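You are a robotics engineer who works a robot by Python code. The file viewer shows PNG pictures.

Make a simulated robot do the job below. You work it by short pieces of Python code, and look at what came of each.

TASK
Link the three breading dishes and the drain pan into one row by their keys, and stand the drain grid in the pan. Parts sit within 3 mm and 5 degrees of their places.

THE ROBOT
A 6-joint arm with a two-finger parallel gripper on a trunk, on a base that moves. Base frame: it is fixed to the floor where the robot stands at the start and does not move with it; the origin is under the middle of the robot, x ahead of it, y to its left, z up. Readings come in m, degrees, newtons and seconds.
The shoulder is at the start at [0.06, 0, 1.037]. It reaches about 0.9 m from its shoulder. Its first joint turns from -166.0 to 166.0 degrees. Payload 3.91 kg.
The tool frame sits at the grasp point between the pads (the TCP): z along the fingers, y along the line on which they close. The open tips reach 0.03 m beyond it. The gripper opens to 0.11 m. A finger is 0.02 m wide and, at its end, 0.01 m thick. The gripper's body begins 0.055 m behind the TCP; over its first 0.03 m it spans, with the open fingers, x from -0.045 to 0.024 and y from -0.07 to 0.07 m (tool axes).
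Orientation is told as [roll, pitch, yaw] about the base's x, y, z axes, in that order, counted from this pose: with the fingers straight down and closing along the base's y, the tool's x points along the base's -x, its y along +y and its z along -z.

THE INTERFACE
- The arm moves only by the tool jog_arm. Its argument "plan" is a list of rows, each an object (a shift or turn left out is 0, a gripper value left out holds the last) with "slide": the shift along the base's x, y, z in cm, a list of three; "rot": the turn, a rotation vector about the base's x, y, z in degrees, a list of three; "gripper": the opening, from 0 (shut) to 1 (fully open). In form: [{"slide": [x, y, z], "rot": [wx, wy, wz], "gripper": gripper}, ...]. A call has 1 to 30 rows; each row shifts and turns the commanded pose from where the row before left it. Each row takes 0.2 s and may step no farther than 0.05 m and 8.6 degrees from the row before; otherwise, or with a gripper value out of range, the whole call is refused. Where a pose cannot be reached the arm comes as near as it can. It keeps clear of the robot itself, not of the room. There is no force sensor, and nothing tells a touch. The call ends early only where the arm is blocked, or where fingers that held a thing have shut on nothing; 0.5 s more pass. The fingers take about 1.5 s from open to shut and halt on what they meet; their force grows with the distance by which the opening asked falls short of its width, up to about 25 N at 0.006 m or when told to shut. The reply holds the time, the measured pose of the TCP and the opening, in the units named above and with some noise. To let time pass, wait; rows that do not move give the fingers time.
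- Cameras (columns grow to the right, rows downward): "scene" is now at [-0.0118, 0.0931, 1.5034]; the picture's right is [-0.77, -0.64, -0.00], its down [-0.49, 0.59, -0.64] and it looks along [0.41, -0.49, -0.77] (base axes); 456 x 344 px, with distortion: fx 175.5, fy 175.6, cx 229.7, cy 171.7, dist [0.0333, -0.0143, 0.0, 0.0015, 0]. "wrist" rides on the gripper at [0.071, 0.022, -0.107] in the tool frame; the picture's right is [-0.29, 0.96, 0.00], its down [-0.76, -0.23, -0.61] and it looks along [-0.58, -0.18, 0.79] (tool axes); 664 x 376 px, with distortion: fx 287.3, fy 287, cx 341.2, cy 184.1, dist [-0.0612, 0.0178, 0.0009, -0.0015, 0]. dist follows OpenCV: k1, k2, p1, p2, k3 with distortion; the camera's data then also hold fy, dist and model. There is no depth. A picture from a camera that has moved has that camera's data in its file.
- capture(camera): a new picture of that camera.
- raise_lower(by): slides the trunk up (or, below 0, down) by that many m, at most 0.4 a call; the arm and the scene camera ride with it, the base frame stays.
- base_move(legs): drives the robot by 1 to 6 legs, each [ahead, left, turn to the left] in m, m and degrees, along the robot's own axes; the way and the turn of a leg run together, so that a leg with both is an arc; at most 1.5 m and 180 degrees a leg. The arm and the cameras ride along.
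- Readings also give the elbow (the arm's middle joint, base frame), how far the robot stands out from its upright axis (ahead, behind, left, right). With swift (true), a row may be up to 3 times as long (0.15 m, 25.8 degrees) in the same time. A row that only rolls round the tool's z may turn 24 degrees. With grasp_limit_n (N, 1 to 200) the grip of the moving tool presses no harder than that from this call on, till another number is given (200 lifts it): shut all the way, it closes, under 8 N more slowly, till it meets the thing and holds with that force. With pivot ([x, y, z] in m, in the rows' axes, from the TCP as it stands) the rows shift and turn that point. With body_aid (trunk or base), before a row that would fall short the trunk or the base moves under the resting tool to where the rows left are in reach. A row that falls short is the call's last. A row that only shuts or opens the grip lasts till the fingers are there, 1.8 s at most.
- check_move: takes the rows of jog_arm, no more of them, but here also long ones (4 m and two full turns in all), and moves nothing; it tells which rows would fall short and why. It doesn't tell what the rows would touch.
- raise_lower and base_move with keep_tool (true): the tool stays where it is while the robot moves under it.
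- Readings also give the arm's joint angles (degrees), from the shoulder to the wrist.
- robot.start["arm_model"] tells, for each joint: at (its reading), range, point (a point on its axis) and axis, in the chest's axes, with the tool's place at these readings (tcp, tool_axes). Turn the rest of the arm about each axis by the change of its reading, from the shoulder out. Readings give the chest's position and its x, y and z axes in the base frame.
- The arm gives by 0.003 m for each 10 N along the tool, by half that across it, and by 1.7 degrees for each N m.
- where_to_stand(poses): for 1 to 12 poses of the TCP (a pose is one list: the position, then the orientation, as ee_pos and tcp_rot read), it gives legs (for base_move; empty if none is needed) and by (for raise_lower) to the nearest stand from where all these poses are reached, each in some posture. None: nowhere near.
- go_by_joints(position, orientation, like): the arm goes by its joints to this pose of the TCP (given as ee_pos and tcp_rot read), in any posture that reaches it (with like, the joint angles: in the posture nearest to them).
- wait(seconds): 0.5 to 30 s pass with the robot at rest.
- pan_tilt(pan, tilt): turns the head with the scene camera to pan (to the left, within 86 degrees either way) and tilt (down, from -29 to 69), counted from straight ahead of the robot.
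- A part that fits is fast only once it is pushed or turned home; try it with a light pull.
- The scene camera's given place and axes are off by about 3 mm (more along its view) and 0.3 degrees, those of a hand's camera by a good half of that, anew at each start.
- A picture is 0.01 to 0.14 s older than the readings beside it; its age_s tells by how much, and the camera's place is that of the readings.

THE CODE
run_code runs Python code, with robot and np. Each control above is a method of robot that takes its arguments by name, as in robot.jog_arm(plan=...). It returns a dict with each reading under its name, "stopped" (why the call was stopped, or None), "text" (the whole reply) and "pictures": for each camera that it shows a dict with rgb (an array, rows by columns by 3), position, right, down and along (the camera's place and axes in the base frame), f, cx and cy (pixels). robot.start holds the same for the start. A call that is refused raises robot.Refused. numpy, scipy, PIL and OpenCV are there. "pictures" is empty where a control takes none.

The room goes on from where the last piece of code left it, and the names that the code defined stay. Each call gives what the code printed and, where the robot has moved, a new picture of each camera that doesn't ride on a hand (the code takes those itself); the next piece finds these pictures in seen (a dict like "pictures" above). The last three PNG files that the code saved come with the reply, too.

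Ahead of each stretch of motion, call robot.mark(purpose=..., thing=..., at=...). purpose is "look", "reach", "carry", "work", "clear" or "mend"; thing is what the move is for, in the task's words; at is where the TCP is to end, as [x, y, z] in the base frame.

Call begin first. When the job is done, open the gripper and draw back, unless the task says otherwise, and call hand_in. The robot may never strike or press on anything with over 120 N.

Request:
begin()

```text
The code runs in /workdir/runs/start0.
t: 0.0
ee_pos: [-0.1052, -0.3713, 1.0926]
tcp_rot: [0.0, 0.0, -0.1]
width: 0.1103
joint angles: [113.9, 17.8, 0.0, 83.4, 0.0, 78.8, -113.9]
elbow: [0.0242, -0.076, 1.3946]
trunk travel left (down, up): [-0.477, 0.113]
robot x, y, heading: [0.0005, 0.0006, 0.1]
stands out: [0.296, 0.296, 0.296, 0.442]
chest position: [-0.0009, 0.0002, 1.0374]
chest axes: [[1.0, 0.0, 0.0006], [0.0, 1.0, 0.0003], [-0.0006, -0.0003, 1.0]]
head pan, tilt: [-50.4, 50.1]
at 0 s; pictures: scene
```

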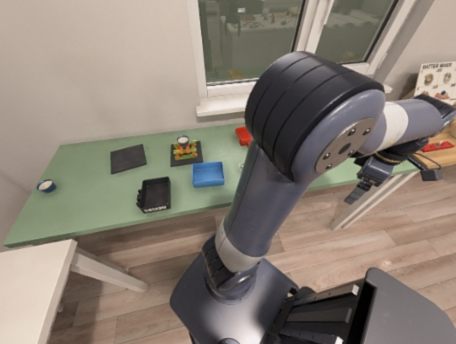

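```python
import cv2, json
from PIL import Image
print({k:v for k,v in robot.start.items() if k not in('pictures',)})
def save(p,name,s=3,crop=None):
    im=p['rgb']
    if crop: im=im[crop[1]:crop[3],crop[0]:crop[2]]
    Image.fromarray(cv2.resize(im,None,fx=s,fy=s,interpolation=cv2.INTER_CUBIC)).save(name)
s0=robot.capture(camera='scene')['pictures']['scene']
w0=robot.capture(camera='wrist')['pictures']['wrist']
print({k:v for k,v in s0.items() if k!='rgb'})
print({k:v for k,v in w0.items() if k!='rgb'})
save(s0,'s0.png');save(w0,'w0.png',2)
```

```text
{'stopped': None, 'text': 't: 0.0\nee_pos: [-0.1052, -0.3713, 1.0926]\ntcp_rot: [0.0, 0.0, -0.1]\nwidth: 0.1103\njoint angles: [113.9, 17.8, 0.0, 83.4, 0.0, 78.8, -113.9]\nelbow: [0.0242, -0.076, 1.3946]\ntrunk travel left (down, up): [-0.477, 0.113]\nrobot x, y, heading: [0.0005, 0.0006, 0.1]\nstands out: [0.296, 0.296, 0.296, 0.442]\nchest position: [-0.0009, 0.0002, 1.0374]\nchest axes: [[1.0, 0.0, 0.0006], [0.0, 1.0, 0.0003], [-0.0006, -0.0003, 1.0]]\nhead pan, tilt: [-50.4, 50.1]', 't': 0.0, 'ee_pos': [-0.1052, -0.3713, 1.0926], 'tcp_rot': [0.0, 0.0, -0.1], 'width': 0.1103, 'joint angles': [113.9, 17.8, 0.0, 83.4, 0.0, 78.8, -113.9], 'elbow': [0.0242, -0.076, 1.3946], 'trunk travel left (down, up)': [-0.477, 0.113], 'robot x, y, heading': [0.0005, 0.0006, 0.1], 'stands out': [0.296, 0.296, 0.296, 0.442], 'chest position': [-0.0009, 0.0002, 1.0374], 'chest axes': [[1.0, 0.0, 0.0006], [0.0, 1.0, 0.0003], [-0.0006, -0.0003, 1.0]], 'head pan, tilt': [-50.4, 50.1], 'arm_model': {'at': [113.87, 17.82, 0.0, 83.39, -0.05, 78.78, -113.86], 'range': [[-164.0, 164.0], [-84.0, 118.0], [0.0, 0.0], [2.0, 152.0], [-164.0, 164.0], [-115.0, 115.0], [-172.0, 172.0]], 'point': [[0.0605, 0.0003, -0.1655], [0.0606, 0.0003, 0.0001], [0.0472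, -0.0302, 0.1041], [0.0273, -0.0753, 0.3559], [-0.013, -0.1665, 0.3056], [-0.1037, -0.3714, 0.2613], [-0.1038, -0.3714, 0.1913]], 'axis': [[-0.0006, -0.0003, -1.0], [0.9145, -0.4046, -0.0004], [0.0, 0.0, 0.0], [0.9145, -0.4046, -0.0004], [-0.397, -0.8971, -0.194], [0.9145, -0.4045, -0.0012], [-0.0014, -0.0001, -1.0]], 'slides': [False, False, False, False, False, False, False], 'tcp': [-0.104, -0.3714, 0.0563], 'tool_axes': [[-1.0, 0.0001, 0.0014], [0.0001, 1.0, -0.0001], [-0.0014, -0.0001, -1.0]]}}
{'position': array([-0.0118,  0.0931,  1.5034]), 'right': array([-7.702e-01, -6.378e-01, -7.000e-04]), 'down': array([-0.4887,  0.5909, -0.6419]), 'along': array([ 0.4097, -0.4941, -0.7668]), 'f': 175.5, 'cx': 229.7, 'cy': 171.7, 'fy': 175.6, 'dist': array([ 0.0333, -0.0143,  0.    ,  0.0015,  0.    ]), 'model': 'radial', 'age_s': 0.112}
{'position': array([-0.1759, -0.3508,  1.2003]), 'right': array([2.900e-01, 9.571e-01, 2.000e-04]), 'down': array([ 0.76  , -0.2305,  0.6077]), 'along': array([ 0.5816, -0.1761, -0.7942]), 'f': 287.3, 'cx': 341.2, 'cy': 184.1, 'fy': 287.0, 'dist': array([-0.0612,  0.0178,  0.0009, -0.0015,  0.    ]), 'model': 'radial', 'age_s': 0.099}
at 0 s; pictures: s0.png, w0.png
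```

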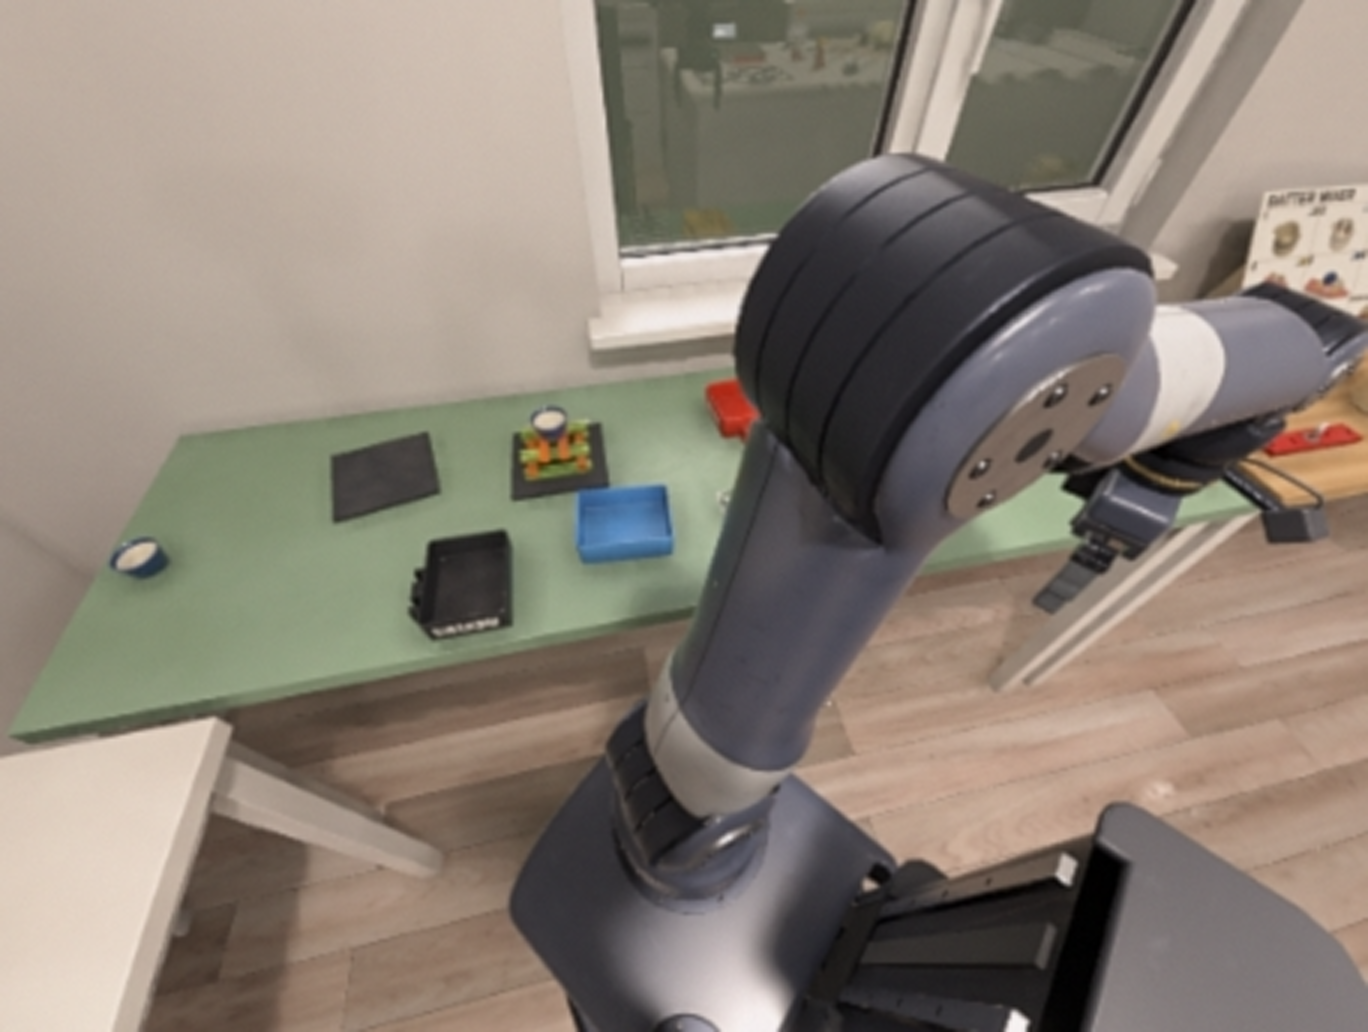

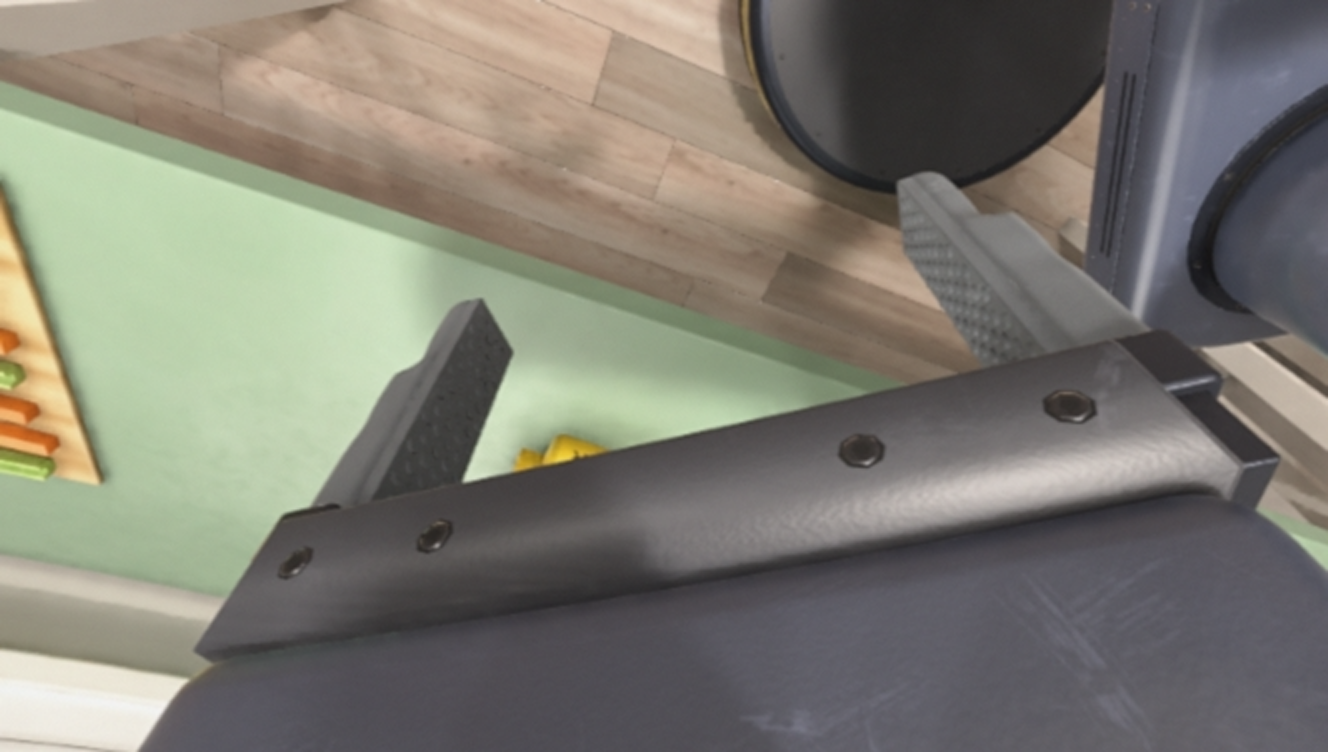

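```python
from scipy.spatial.transform import Rotation as Rot
def KD(p): return np.array([[p['f'],0,p['cx']],[0,p['fy'],p['cy']],[0,0,1.]]),np.array(p['dist'],float)
def CR(p):
    R=np.stack([p['right'],p['down'],p['along']],1).astype(float)
    u,s,v=np.linalg.svd(R); return u@v
def ray(p,uv):
    K,D=KD(p); uv=np.array(uv,float).reshape(-1,1,2)
    n=cv2.undistortPointsIter(uv,K,D,None,None,(cv2.TERM_CRITERIA_COUNT|cv2.TERM_CRITERIA_EPS,50,1e-9)).reshape(-1,2)
    d=np.c_[n,np.ones(len(n))]@CR(p).T
    return d/np.linalg.norm(d,axis=1)[:,None]
def onz(p,uv,z):
    d=ray(p,uv);o=np.array(p['position']); return o+d*((z-o[2])/d[:,2])[:,None]
def proj(p,X):
    K,D=KD(p); X=(np.array(X,float).reshape(-1,3)-p['position'])@CR(p)
    return cv2.projectPoints(X,np.zeros(3),np.zeros(3),K,D)[0].reshape(-1,2)
def un(uv,s,crop=(0,0)):
    return (np.array(uv,float)+0.5)/s-0.5+np.array(crop[:2])
np.set_printoptions(precision=4,suppress=True,linewidth=160)
for z in [0.7,0.75,0.8,0.85,0.9]:
    a=onz(s0,un([[12,733],[350,673],[690,606],[930,560],[1240,503]],3),z)
    b=onz(w0,un([[0,107],[400,238],[860,388]],2),z)
    c=np.polyfit(a[:,0],a[:,1],1)
    print(z,c,np.degrees(np.arctan(c[0])),b[:,1]-np.polyval(c,b[:,0]),a[:,1]-np.polyval(c,a[:,0]))
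save(s0,'a.png',8,(120,110,280,230))
```

```text
0.7 [ 1.2712 -0.6349] 51.80913571984952 [0.0136 0.0089 0.0077] [-0.0052  0.0062  0.0018 -0.0019 -0.0009]
0.75 [ 1.2712 -0.5887] 51.80913571984951 [0.0168 0.0125 0.0114] [-0.0048  0.0058  0.0017 -0.0018 -0.0009]
0.8 [ 1.2712 -0.5424] 51.80913571984953 [0.0199 0.0161 0.0151] [-0.0045  0.0054  0.0016 -0.0017 -0.0008]
0.85 [ 1.2712 -0.4962] 51.80913571984952 [0.023  0.0197 0.0189] [-0.0042  0.0051  0.0015 -0.0016 -0.0008]
0.9 [ 1.2712 -0.4499] 51.80913571984951 [0.0262 0.0233 0.0226] [-0.0039  0.0047  0.0014 -0.0015 -0.0007]
at 0 s; pictures: a.png
```

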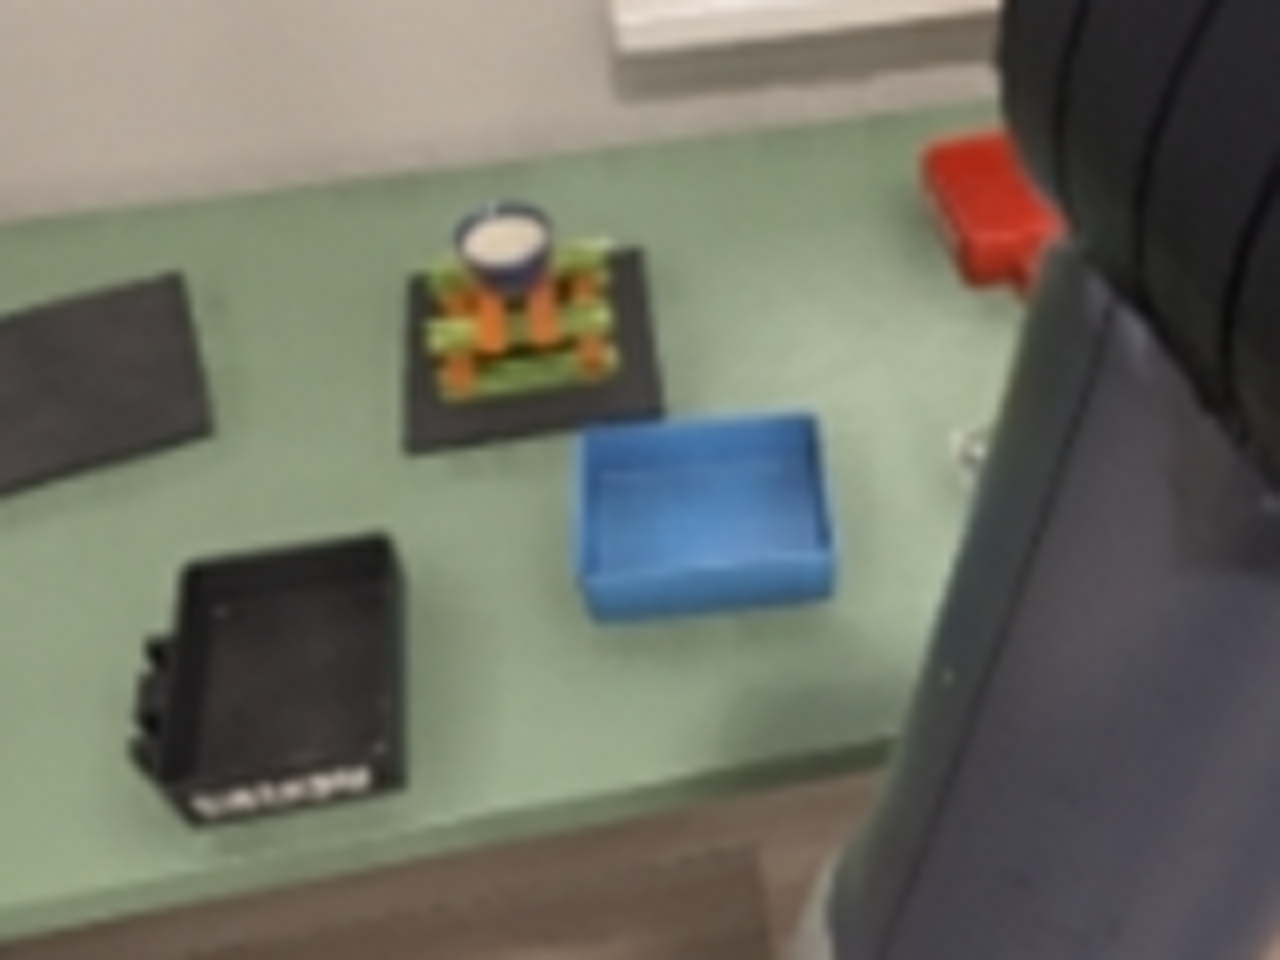

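```python
th=np.radians(51.8); U=np.array([np.cos(th),np.sin(th),0]); N=np.array([np.sin(th),-np.cos(th),0])
def tf(X): X=np.array(X); return np.c_[X@N,X@U,X[:,2]]
print('leg',tf(onz(s0,un([[1000,692],[992,680],[1022,683]],3),0)))
print('white leg',onz(s0,un([[440,872]],3),0))
for z in [0.7,0.75,0.8]:
    print(z)
    for n,uv in dict(pan=[470,600],blue=[625,535],red=[735,420],grid=[725,500],tower=[558,465],slate=[385,478],edge=[690,606],back=[600,385],white=[228,720],white2=[110,1030],corner=[12,733]).items():
        X=onz(s0,un([uv],3),z);print(n,X,tf(X))
    X=onz(w0,un([[570,445],[100,480]],2),z);print('yellow',X,tf(X))
```

```text
leg [[ 0.3301 -0.9302  0.    ]
 [ 0.3668 -0.9285  0.    ]
 [ 0.3412 -1.0075  0.    ]]
white leg [[0.5494 0.3433 0.    ]]
0.7
pan [[ 0.5924 -0.0317  0.7   ]] [[0.4851 0.3414 0.7   ]]
blue [[ 0.4841 -0.3077  0.7   ]] [[0.5707 0.0575 0.7   ]]
red [[ 0.5237 -0.7177  0.7   ]] [[ 0.8554 -0.2402  0.7   ]]
grid [[ 0.3899 -0.5029  0.7   ]] [[ 0.6175 -0.1541  0.7   ]]
tower [[ 0.7296 -0.3533  0.7   ]] [[0.7919 0.1735 0.7   ]]
slate [[ 0.9786 -0.0959  0.7   ]] [[0.8284 0.5298 0.7   ]]
edge [[ 0.2877 -0.2674  0.7   ]] [[ 0.3914 -0.0322  0.7   ]]
back [[ 0.8648 -0.6104  0.7   ]] [[1.0571 0.0551 0.7   ]]
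white [[0.6956 0.318  0.7   ]] [[0.35   0.6801 0.7   ]]
white2 [[0.4407 0.5464 0.7   ]] [[0.0084 0.7019 0.7   ]]
corner [[0.9224 0.5325 0.7   ]] [[0.3956 0.9888 0.7   ]]
yellow [[ 0.263  -0.628   0.7   ]
 [ 0.1426 -1.271   0.7   ]] [[ 0.5951 -0.3309  0.7   ]
 [ 0.8981 -0.9107  0.7   ]]
0.75
pan [[ 0.5548 -0.0239  0.75  ]] [[0.4508 0.3243 0.75  ]]
blue [[ 0.4532 -0.2828  0.75  ]] [[0.5311 0.0581 0.75  ]]
red [[ 0.4904 -0.6673  0.75  ]] [[ 0.798  -0.2211  0.75  ]]
grid [[ 0.3649 -0.4659  0.75  ]] [[ 0.5749 -0.1404  0.75  ]]
tower [[ 0.6835 -0.3256  0.75  ]] [[0.7384 0.1668 0.75  ]]
slate [[ 0.917  -0.0841  0.75  ]] [[0.7727 0.501  0.75  ]]
edge [[ 0.269 -0.245  0.75 ]] [[ 0.3629 -0.0261  0.75  ]]
back [[ 0.8103 -0.5666  0.75  ]] [[0.9872 0.0558 0.75  ]]
white [[0.6516 0.304  0.75  ]] [[0.3241 0.6419 0.75  ]]
white2 [[0.4125 0.5182 0.75  ]] [[0.0038 0.6623 0.75  ]]
corner [[0.8642 0.5051 0.75  ]] [[0.3668 0.9314 0.75  ]]
yellow [[ 0.2191 -0.6003  0.75  ]
 [ 0.1108 -1.1791  0.75  ]] [[ 0.5435 -0.3362  0.75  ]
 [ 0.8162 -0.8581  0.75  ]]
0.8
pan [[ 0.5172 -0.0162  0.8   ]] [[0.4164 0.3071 0.8   ]]
blue [[ 0.4224 -0.2578  0.8   ]] [[0.4914 0.0586 0.8   ]]
red [[ 0.4571 -0.6168  0.8   ]] [[ 0.7406 -0.2021  0.8   ]]
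grid [[ 0.3399 -0.4288  0.8   ]] [[ 0.5323 -0.1267  0.8   ]]
tower [[ 0.6373 -0.2978  0.8   ]] [[0.685  0.1601 0.8   ]]
slate [[ 0.8554 -0.0724  0.8   ]] [[0.717  0.4721 0.8   ]]
edge [[ 0.2504 -0.2225  0.8   ]] [[ 0.3344 -0.02    0.8   ]]
back [[ 0.7557 -0.5228  0.8   ]] [[0.9172 0.0565 0.8   ]]
white [[0.6076 0.29   0.8   ]] [[0.2981 0.6037 0.8   ]]
white2 [[0.3844 0.4899 0.8   ]] [[-0.0009  0.6227  0.8   ]]
corner [[0.8061 0.4778 0.8   ]] [[0.338 0.874 0.8  ]]
yellow [[ 0.1753 -0.5726  0.8   ]
 [ 0.079  -1.0871  0.8   ]] [[ 0.4919 -0.3416  0.8   ]
 [ 0.7343 -0.8055  0.8   ]]
at 0 s; pictures: none, as the robot has not moved
```

```python
R0=np.diag([-1.,1,-1])
def Rof(rpy): return Rot.from_euler('xyz',rpy,degrees=True).as_matrix()@R0
def rpyof(R): return Rot.from_matrix(R@R0.T).as_euler('xyz',degrees=True)
def B(n,u,z): return N*n+U*u+np.array([0,0,z])
last=robot.start
def cur(): return np.array(last['ee_pos']),Rof(last['tcp_rot'])
def rows_to(wps,p0=None,Ra=None,step=0.04,astep=7.5,ease=True):
    """wps: list of (pos,R,grip or None)"""
    if p0 is None: p0,Ra=cur()
    rows=[]
    for wp in wps:
        p,R,g=wp[:3]; st=wp[3] if len(wp)>3 else step
        d=np.array(p)-p0; rv=Rot.from_matrix(R@Ra.T).as_rotvec(degrees=True)
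        n=max(1,int(np.ceil(max(np.linalg.norm(d)/st,np.linalg.norm(rv)/astep))))
        for i in range(n):
            r={'slide':[float(x) for x in d/n*100],'rot':[float(x) for x in rv/n]}
            if g is not None: r['gripper']=float(g)
            rows.append(r)
        p0=np.array(p);Ra=R
    return rows
def show(r):
    print({k:r.get(k) for k in ('t','stopped','ee_pos','tcp_rot','width','joint angles')})
def jog(rows,**k):
    global last
    r=robot.jog_arm(plan=rows,**k); last=r; show(r); return r
P={'s0':s0,'w0':w0}
def cap(name,cam=None,n=4):
    cam=cam or ('wrist' if name[0]=='w' else 'scene')
    ps=[robot.capture(camera=cam)['pictures'][cam] for i in range(n)]
    p=dict(ps[-1])
    p['rgb']=np.clip(np.mean([q['rgb'].astype(float) for q in ps],0)+0.5,0,255).astype(np.uint8)
    for k in ('position','right','down','along'): p[k]=np.mean([q[k] for q in ps],0)
    P[name]=p; return p
tgt=B(0.42,0.0,1.08)
rows=rows_to([(tgt,Rof([0,-10,-25]),None)])
print(robot.check_move(plan=rows)['text'])
robot.mark(purpose='look',thing='breading dishes, drain pan and drain grid',at=[float(x) for x in tgt])
r=jog(rows); print(r['text'])
save(cap('w1'),'w1.png',2);save(cap('s1'),'s1.png',3)
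```

```text
every row is in reach
{'t': 2.9, 'stopped': None, 'ee_pos': [0.3307, -0.2592, 1.0799], 'tcp_rot': [-0.2, -9.9, -24.7], 'width': 0.1103, 'joint angles': [45.6, 8.8, 0.0, 96.6, 3.6, 65.4, -22.0]}
t: 2.9
ee_pos: [0.3307, -0.2592, 1.0799]
tcp_rot: [-0.2, -9.9, -24.7]
width: 0.1103
joint angles: [45.6, 8.8, 0.0, 96.6, 3.6, 65.4, -22.0]
elbow: [0.0797, -0.0184, 1.4031]
joints allow a turn about the tool's z of: [190.0, -150.0]
trunk travel left (down, up): [-0.477, 0.113]
robot x, y, heading: [0.0005, 0.0006, 0.1]
stands out: [0.371, 0.296, 0.296, 0.328]
chest position: [0.0006, -0.0001, 1.036]
chest axes: [[1.0, 0.0, -0.0001], [0.0, 1.0, 0.0], [0.0001, 0.0, 1.0]]
head pan, tilt: [-50.4, 50.1]
at 3 s; pictures: scene, w1.png, s1.png
```

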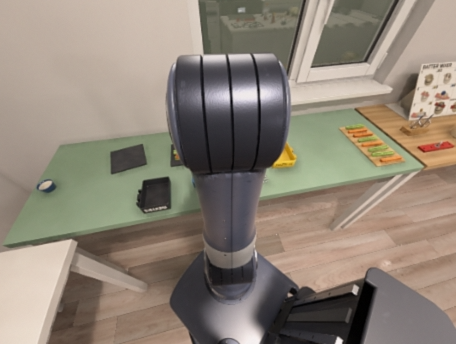

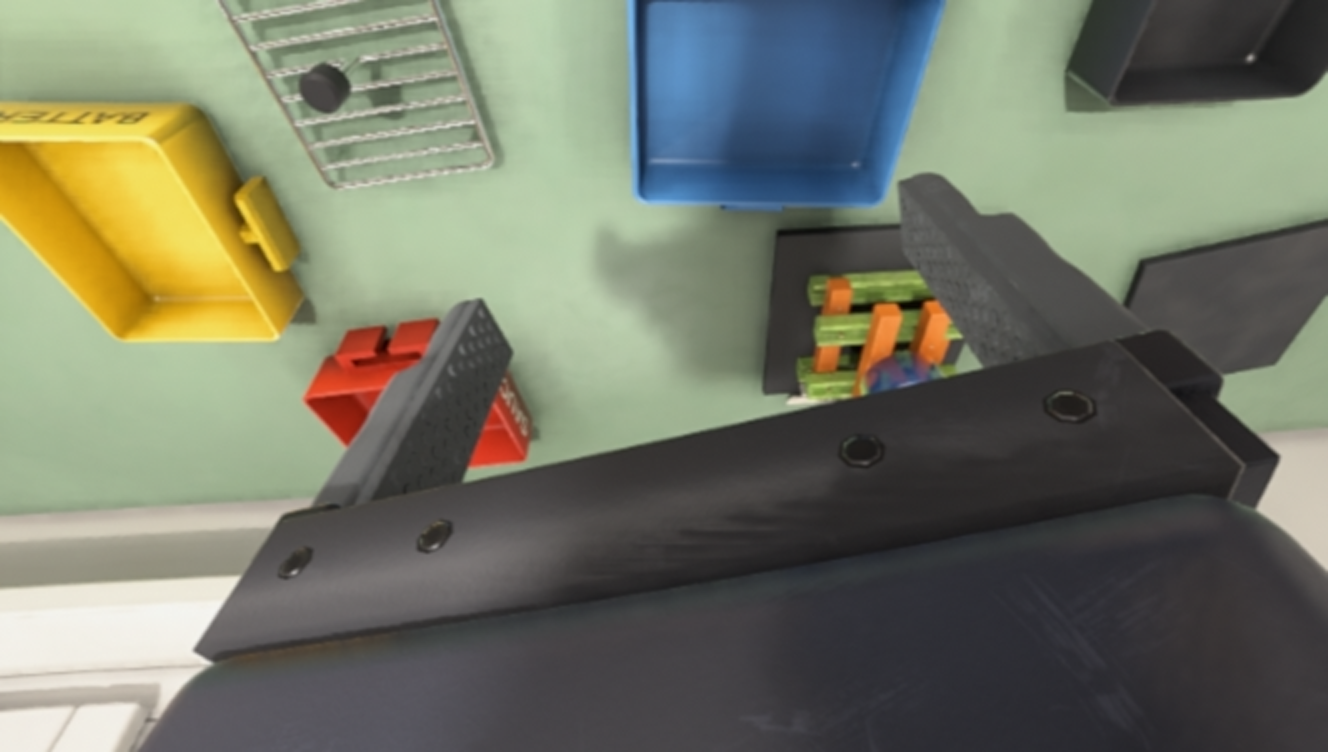

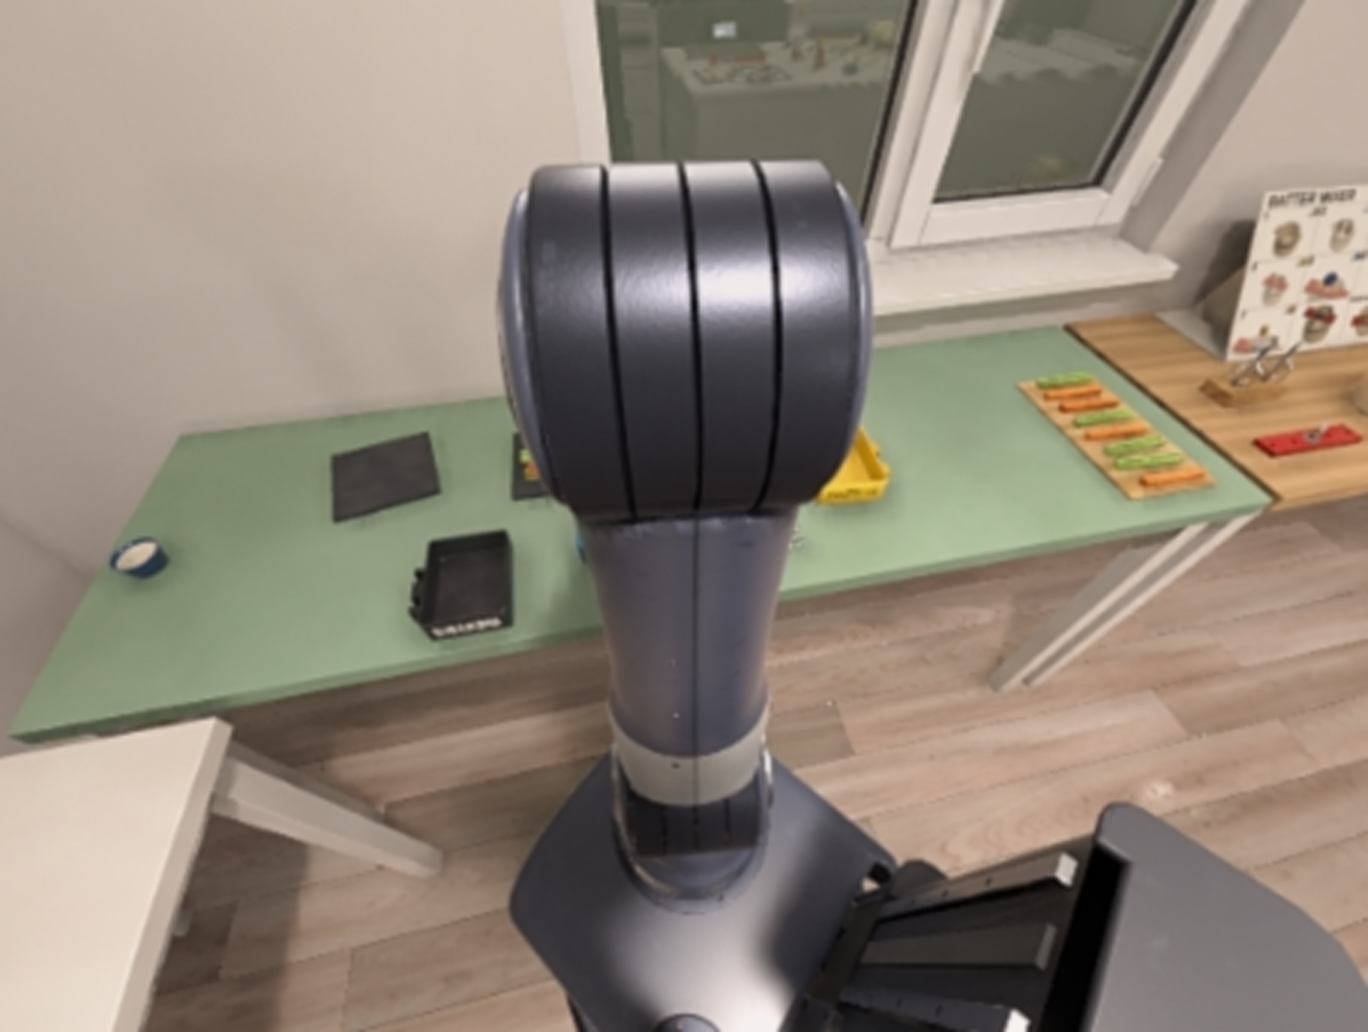

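```python
w1=cap('w1',n=10)
save(w1,'a.png',7,(0,30,190,190))
save(w1,'b.png',9,(135,140,285,250))
save(w1,'c.png',4,(300,0,664,220))
```

```text
at 3 s; pictures: a.png, b.png, c.png
```

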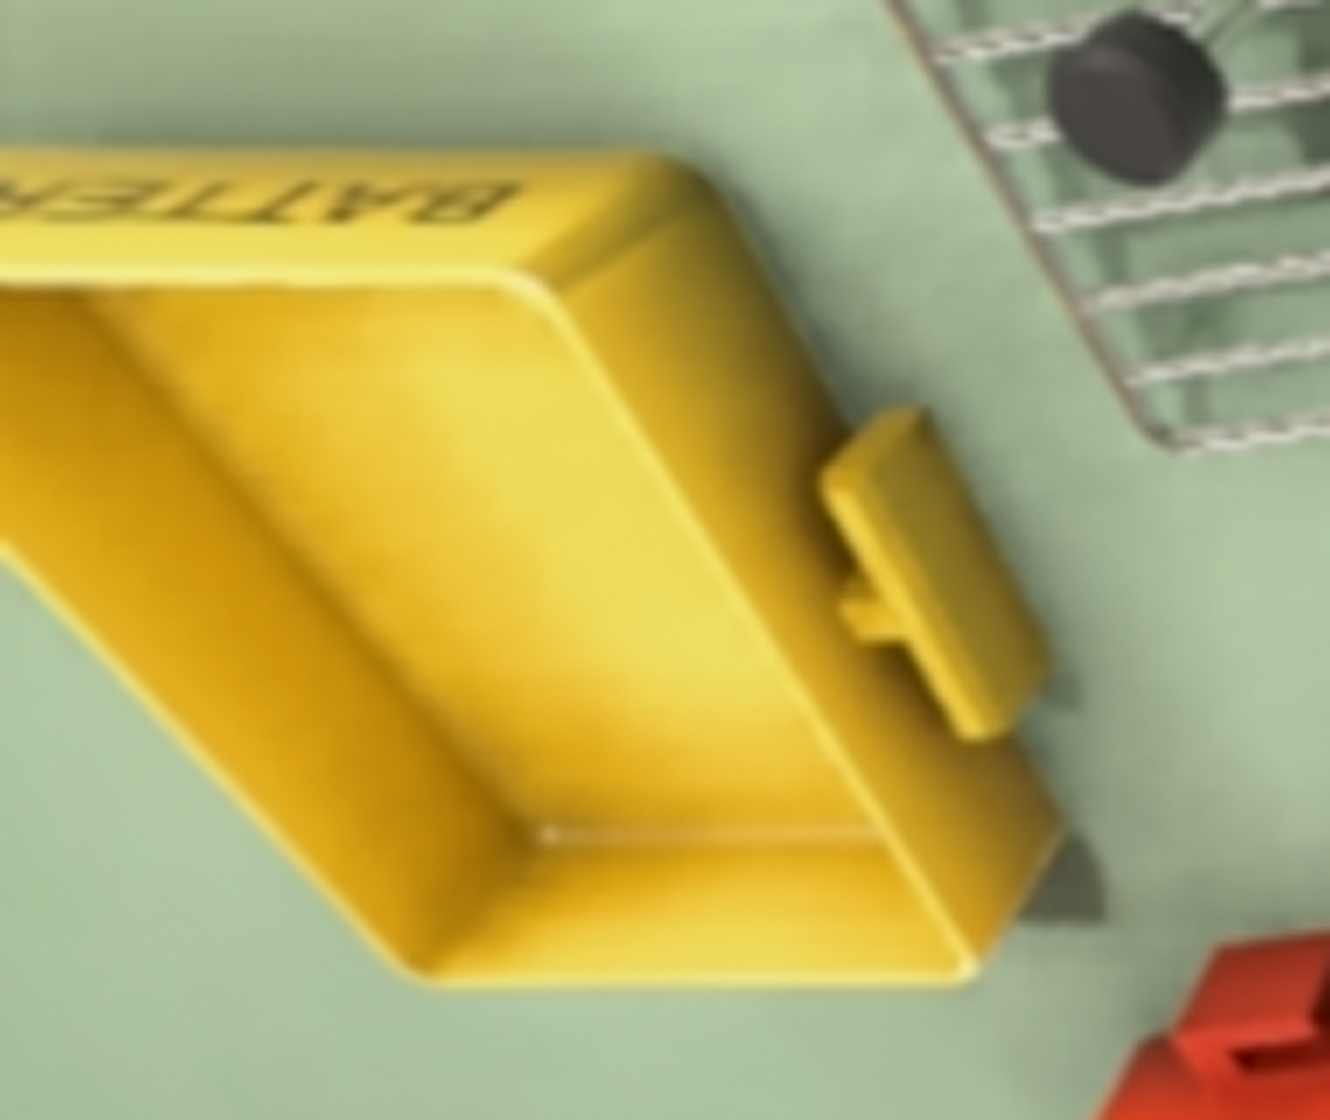

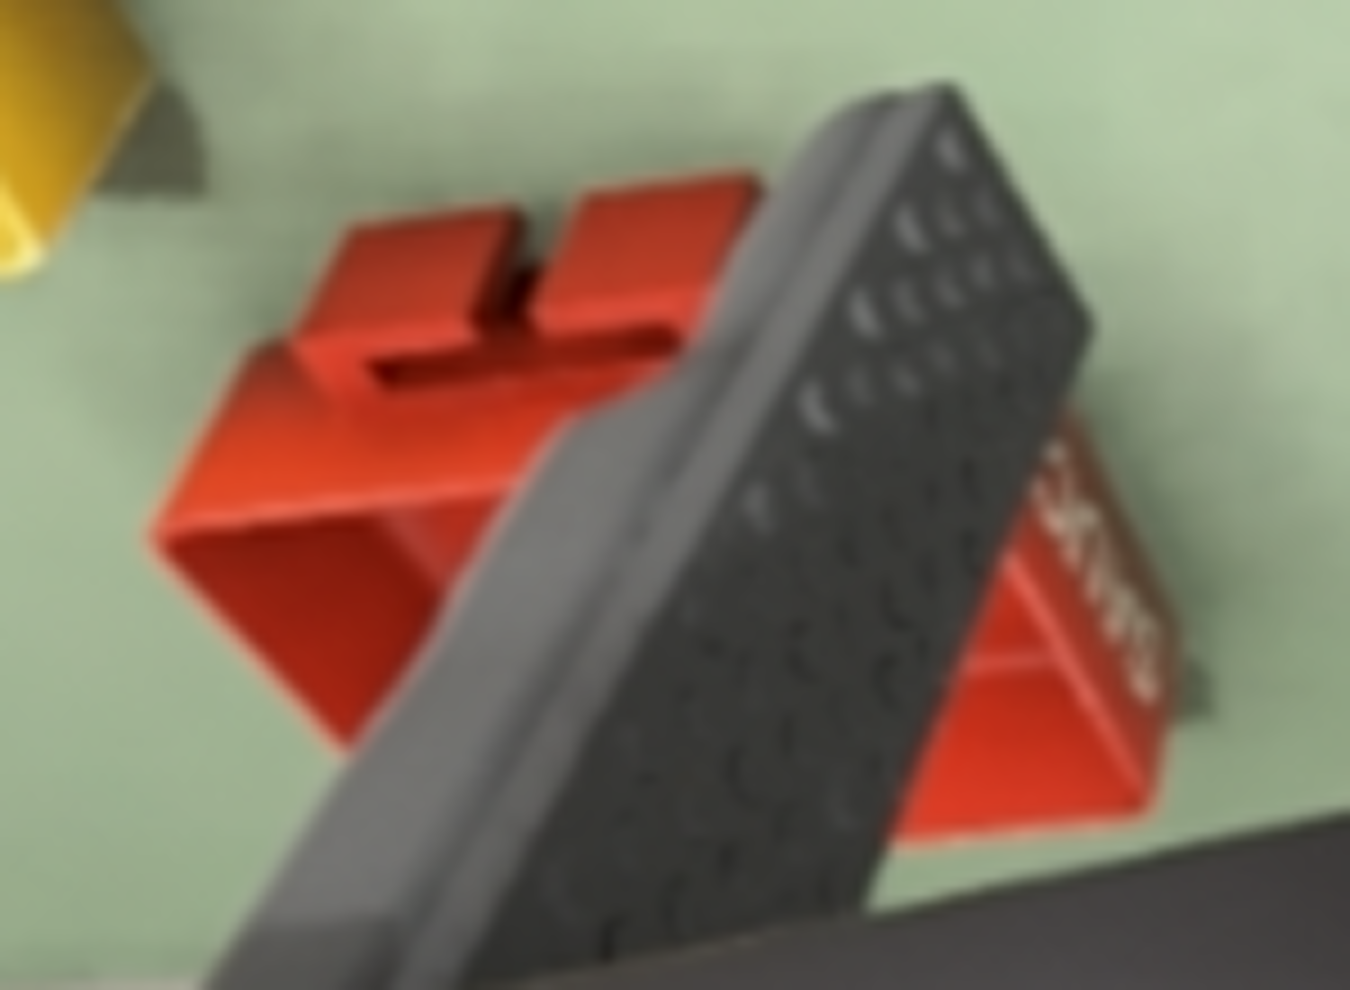

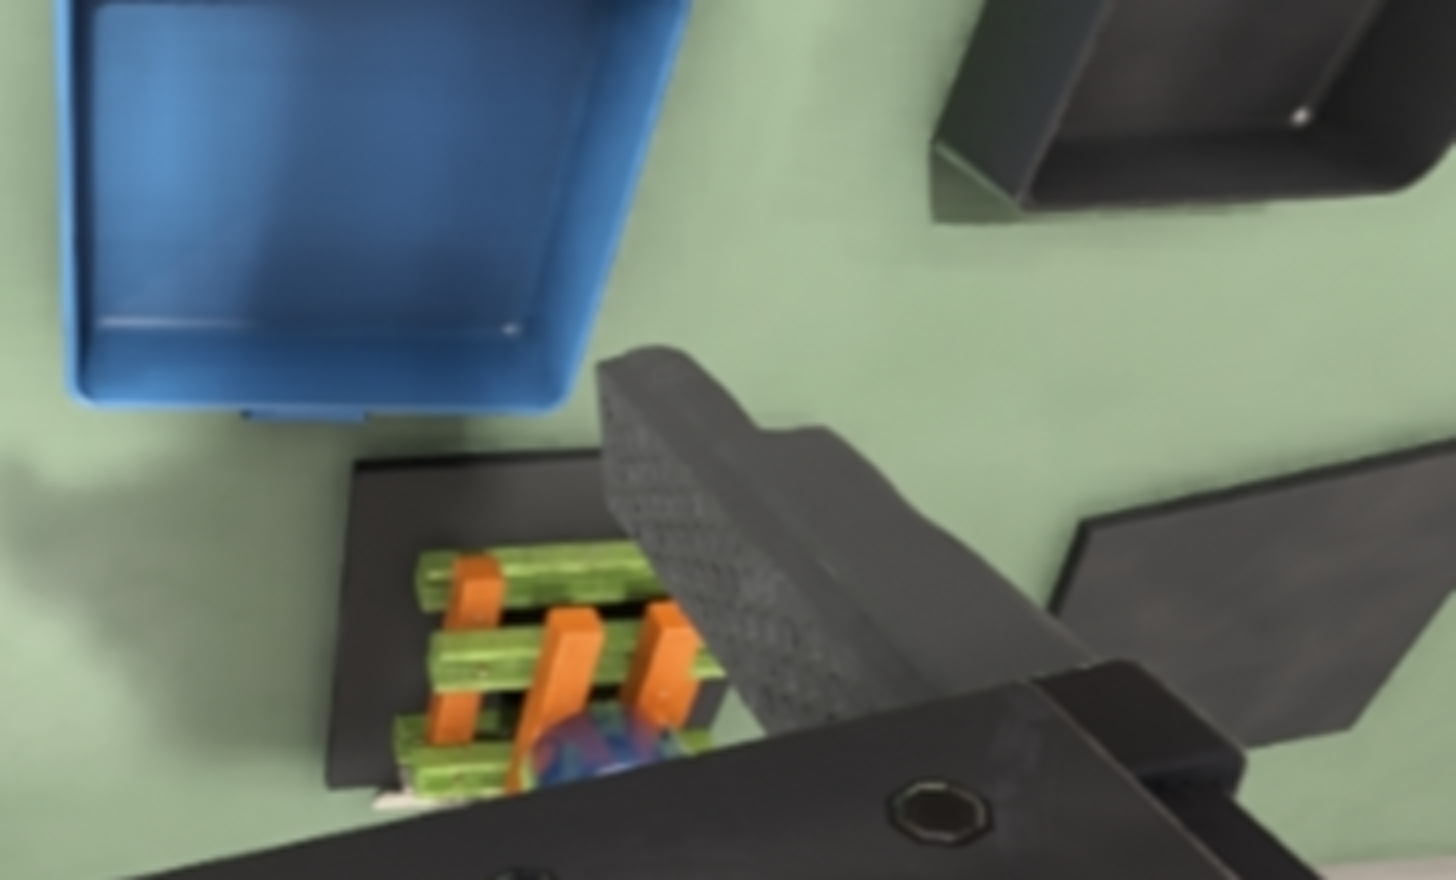

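```python
def tri(obs):
    A=np.zeros((3,3));b=np.zeros(3)
    for p,uv in obs:
        d=ray(p,uv)[0];M=np.eye(3)-np.outer(d,d);A+=M;b+=M@p['position']
    X=np.linalg.solve(A,b)
    return X,[np.round(proj(p,X)[0]-np.array(uv).ravel(),2) for p,uv in obs]
c0=(120,110);cc=(300,0)
for n,a,b in [('slateNR',un([665,420],8,c0),un([355,462],4,cc)),('slateFR',un([642,250],8,c0),un([327,787],4,cc)),('slate2NR',un([213,437],8,c0),un([1080,520],4,cc)),('slate2FL',un([331,455],3),un([1350,728],4,cc)),
  ('blueFR',un([818,410],8,c0),un([70,408],4,cc)),('blueFL',un([578,428],8,c0),un([567,414],4,cc)),('panFR',un([390,532],8,c0),un([1015,213],4,cc)),('panFL',un([180,563],8,c0),un([1420,190],4,cc))]:
    X,e=tri([(s0,a),(w1,b)]);print(n,X,tf([X]),e)
s1=P['s1']
X,e=tri([(s1,un([1018,383],3)),(w0,un([102,484],2))]);print('board',X,e)
def ortho(p,z,n0,n1,u0,u1,res=0.001):
    ns=np.arange(n1,n0,-res);us=np.arange(u1,u0,-res)
    uu,nn=np.meshgrid(us,ns)
    X=nn[...,None]*N+uu[...,None]*U+np.array([0,0,z])
    Xc=(X.reshape(-1,3)-p['position'])@CR(p)
    x=Xc[:,0]/Xc[:,2];y=Xc[:,1]/Xc[:,2];k1,k2,p1,p2,k3=p['dist'];r2=x*x+y*y
    f=1+k1*r2+k2*r2*r2
    u=p['f']*(x*f+2*p1*x*y+p2*(r2+2*x*x))+p['cx'];v=p['fy']*(y*f+p1*(r2+2*y*y)+2*p2*x*y)+p['cy']
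    bad=(Xc[:,2]<0.01)|(r2>3.2);u[bad]=-10
    return cv2.remap(p['rgb'],u.reshape(uu.shape).astype(np.float32),v.reshape(uu.shape).astype(np.float32),cv2.INTER_CUBIC)
```

```text
slateNR [ 0.4669 -0.28    0.866 ] [[0.5401 0.0686 0.866 ]] [array([0.71, 0.49]), array([2.52, 2.11])]
slateFR [ 0.6142 -0.3961  0.8442] [[0.7276 0.0685 0.8442]] [array([0.19, 0.77]), array([0.39, 2.44])]
slate2NR [ 0.6849 -0.0969  0.8501] [[0.5982 0.3474 0.8501]] [array([0.38, 0.8 ]), array([0.92, 2.74])]
slate2FL [ 0.8954 -0.026   0.8614] [[0.7197 0.5333 0.8614]] [array([0.23, 0.83]), array([0.35, 2.38])]
blueFR [ 0.3624 -0.3049  0.9286] [[ 0.4733 -0.0155  0.9286]] [array([ 0.33, -0.01]), array([1.56, 0.12])]
blueFL [ 0.4681 -0.2185  0.9072] [[0.503  0.1178 0.9072]] [array([0.81, 0.82]), array([3.03, 3.72])]
panFR [ 0.4985 -0.1047  0.8986] [[0.4564 0.226  0.8986]] [array([0.56, 0.67]), array([2.  , 3.09])]
panFL [ 0.5675 -0.0197  0.8973] [[0.4582 0.3355 0.8973]] [array([0.62, 0.91]), array([2.04, 3.99])]
board [ 0.0521 -1.0029  0.8533] [array([-0.62,  0.77]), array([-3.13,  1.77])]
at 3 s; pictures: none, as the robot has not moved
```

```python
def gridimg(p,z,n0,n1,u0,u1,res,name,st=0.05):
    im=ortho(p,z,n0,n1,u0,u1,res).copy()
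    for n in np.arange(np.ceil(n0/st)*st,n1,st):
        y=int(round((n1-n)/res));cv2.putText(im,'%.2f'%n,(0,y),0,0.45,(255,255,255),1)
        for u in np.arange(np.ceil(u0/st)*st,u1,st):
            x=int(round((u1-u)/res));cv2.drawMarker(im,(x,y),(255,0,255),0,5,1)
    for u in np.arange(np.ceil(u0/st)*st,u1,st):
        x=int(round((u1-u)/res));cv2.putText(im,'%.2f'%u,(x-15,12),0,0.4,(255,255,255),1)
    Image.fromarray(im).save(name)
gridimg(w1,0.85,0.28,0.9,-0.5,0.45,0.0007,'a.png')
gridimg(w1,0.895,0.28,0.9,-0.5,0.45,0.0007,'b.png')
sm=dict(s0);im=s0['rgb'].copy();im[:,262:]=s1['rgb'][:,262:];sm['rgb']=im
gridimg(sm,0.85,0.28,0.9,-0.7,0.6,0.001,'c.png')
```

```text
at 3 s; pictures: a.png, b.png, c.png
```

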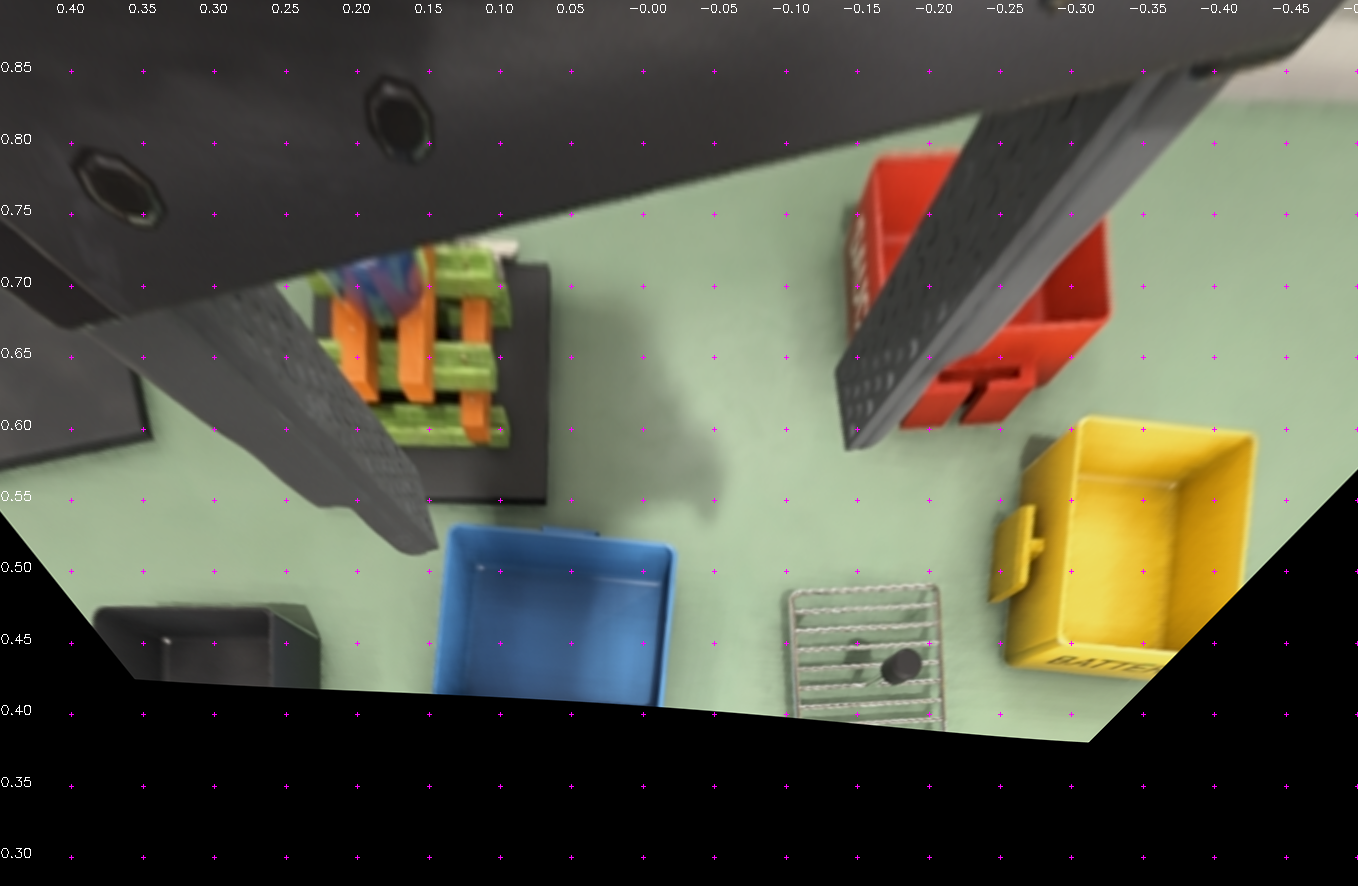

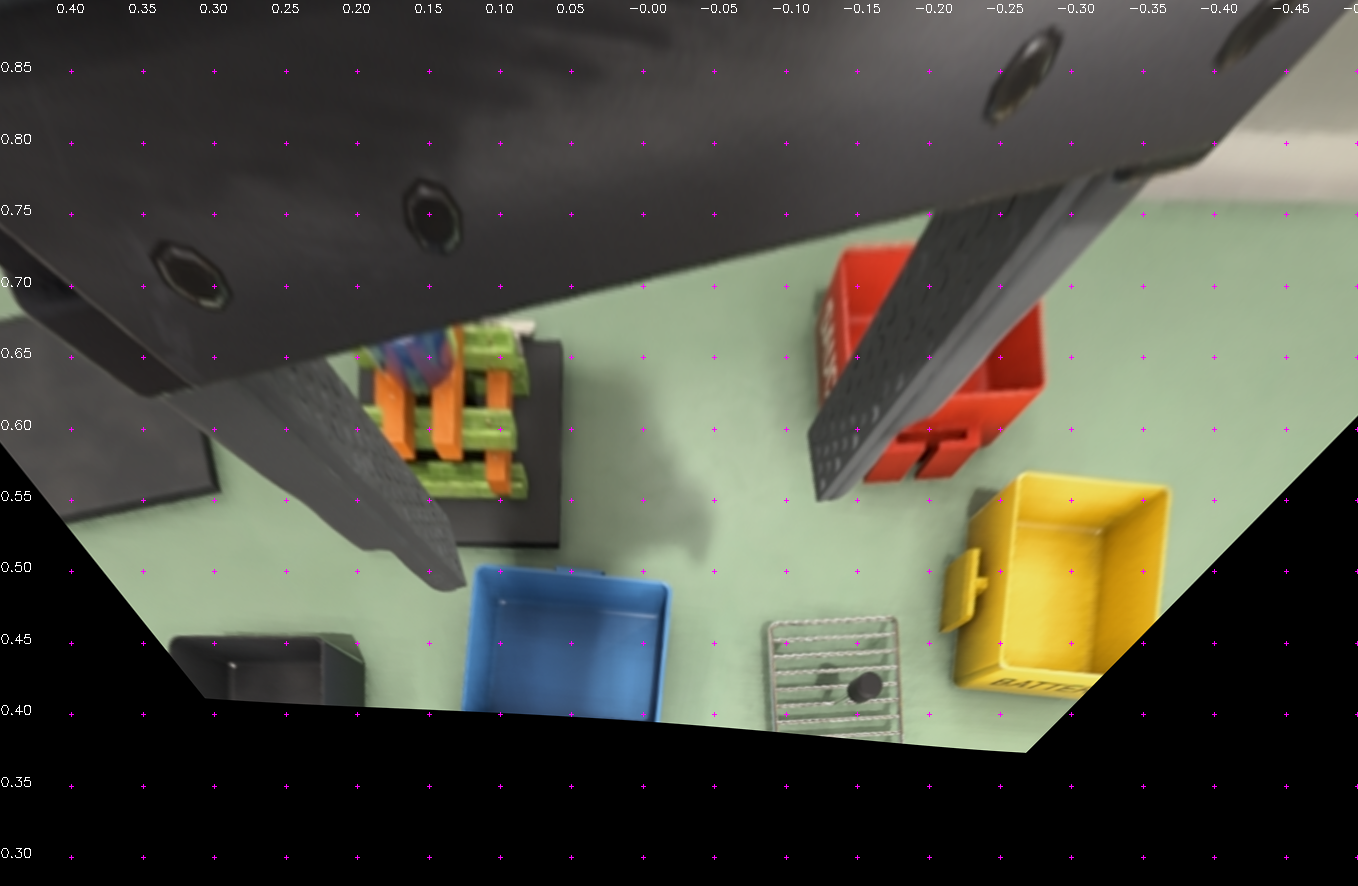

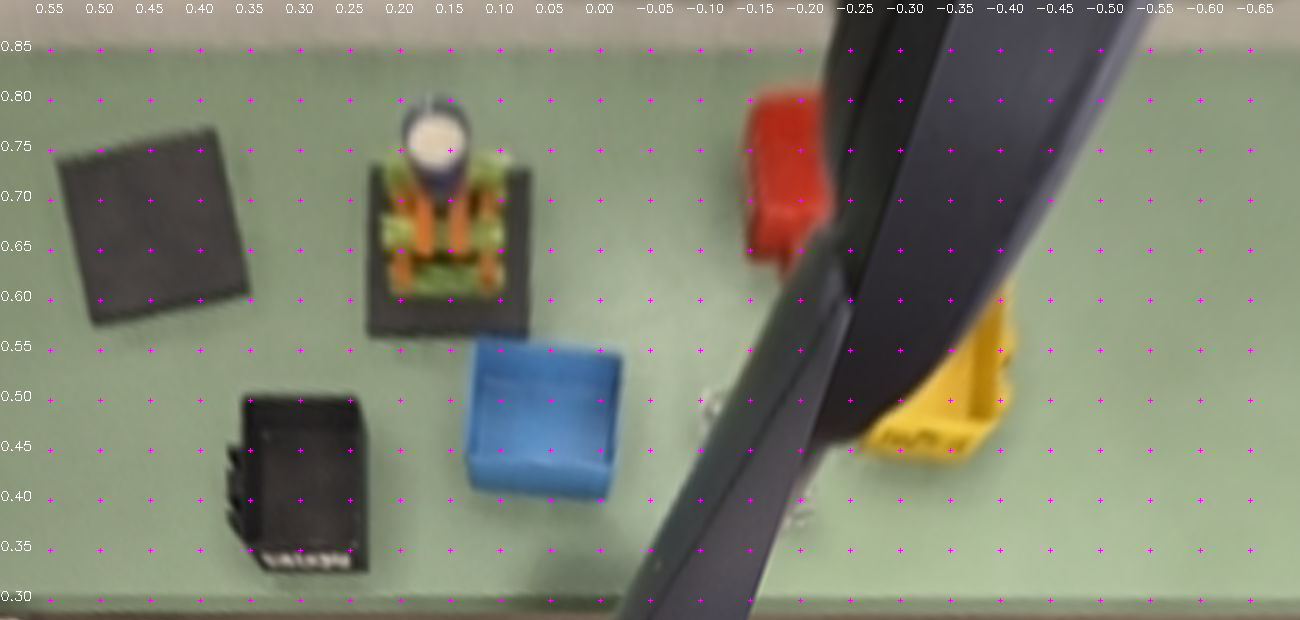

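```python
s1=cap('s1',n=20)
def save2(p,name,s,crop,gamma=1.0,interp=cv2.INTER_LANCZOS4):
    im=p['rgb'][crop[1]:crop[3],crop[0]:crop[2]].astype(np.float32)/255
    im=np.clip(cv2.resize(im,None,fx=s,fy=s,interpolation=interp),0,1)**gamma
    Image.fromarray((im*255).astype(np.uint8)).save(name)
save2(s1,'a.png',18,(128,170,180,220),0.6)
save2(s1,'b.png',22,(268,138,308,174))
save2(w1,'c.png',20,(350,90,405,120))
print(tf(onz(w1,un([[822,475],[975,742],[845,610],[865,640]],7,(0,30)),0.875)))
print(tf(onz(w1,un([[920,405],[1052,665]],7,(0,30)),0.85)))
print(tf(onz(w1,un([[293,348],[365,362],[472,335],[535,322],[672,325]],9,(135,140)),0.875)))
print(tf(onz(w1,un([[350,226],[512,205],[580,195],[752,175]],9,(135,140)),0.85)))
print(tf(onz(w1,un([[243,420],[367,422]],4,cc),0.875)))
```

```text
[[ 0.4768 -0.2457  0.875 ]
 [ 0.5305 -0.2508  0.875 ]
 [ 0.5015 -0.2573  0.875 ]
 [ 0.5076 -0.2575  0.875 ]]
[[ 0.4784 -0.242   0.85  ]
 [ 0.5317 -0.2476  0.85  ]]
[[ 0.608  -0.2529  0.875 ]
 [ 0.6124 -0.2429  0.875 ]
 [ 0.6082 -0.223   0.875 ]
 [ 0.6065 -0.2117  0.875 ]
 [ 0.6095 -0.1904  0.875 ]]
[[ 0.6046 -0.2507  0.85  ]
 [ 0.6029 -0.2219  0.85  ]
 [ 0.602  -0.2099  0.85  ]
 [ 0.6007 -0.1802  0.85  ]]
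[[0.513  0.0291 0.875 ]
 [0.5167 0.0662 0.875 ]]
at 3 s; pictures: a.png, b.png, c.png
```

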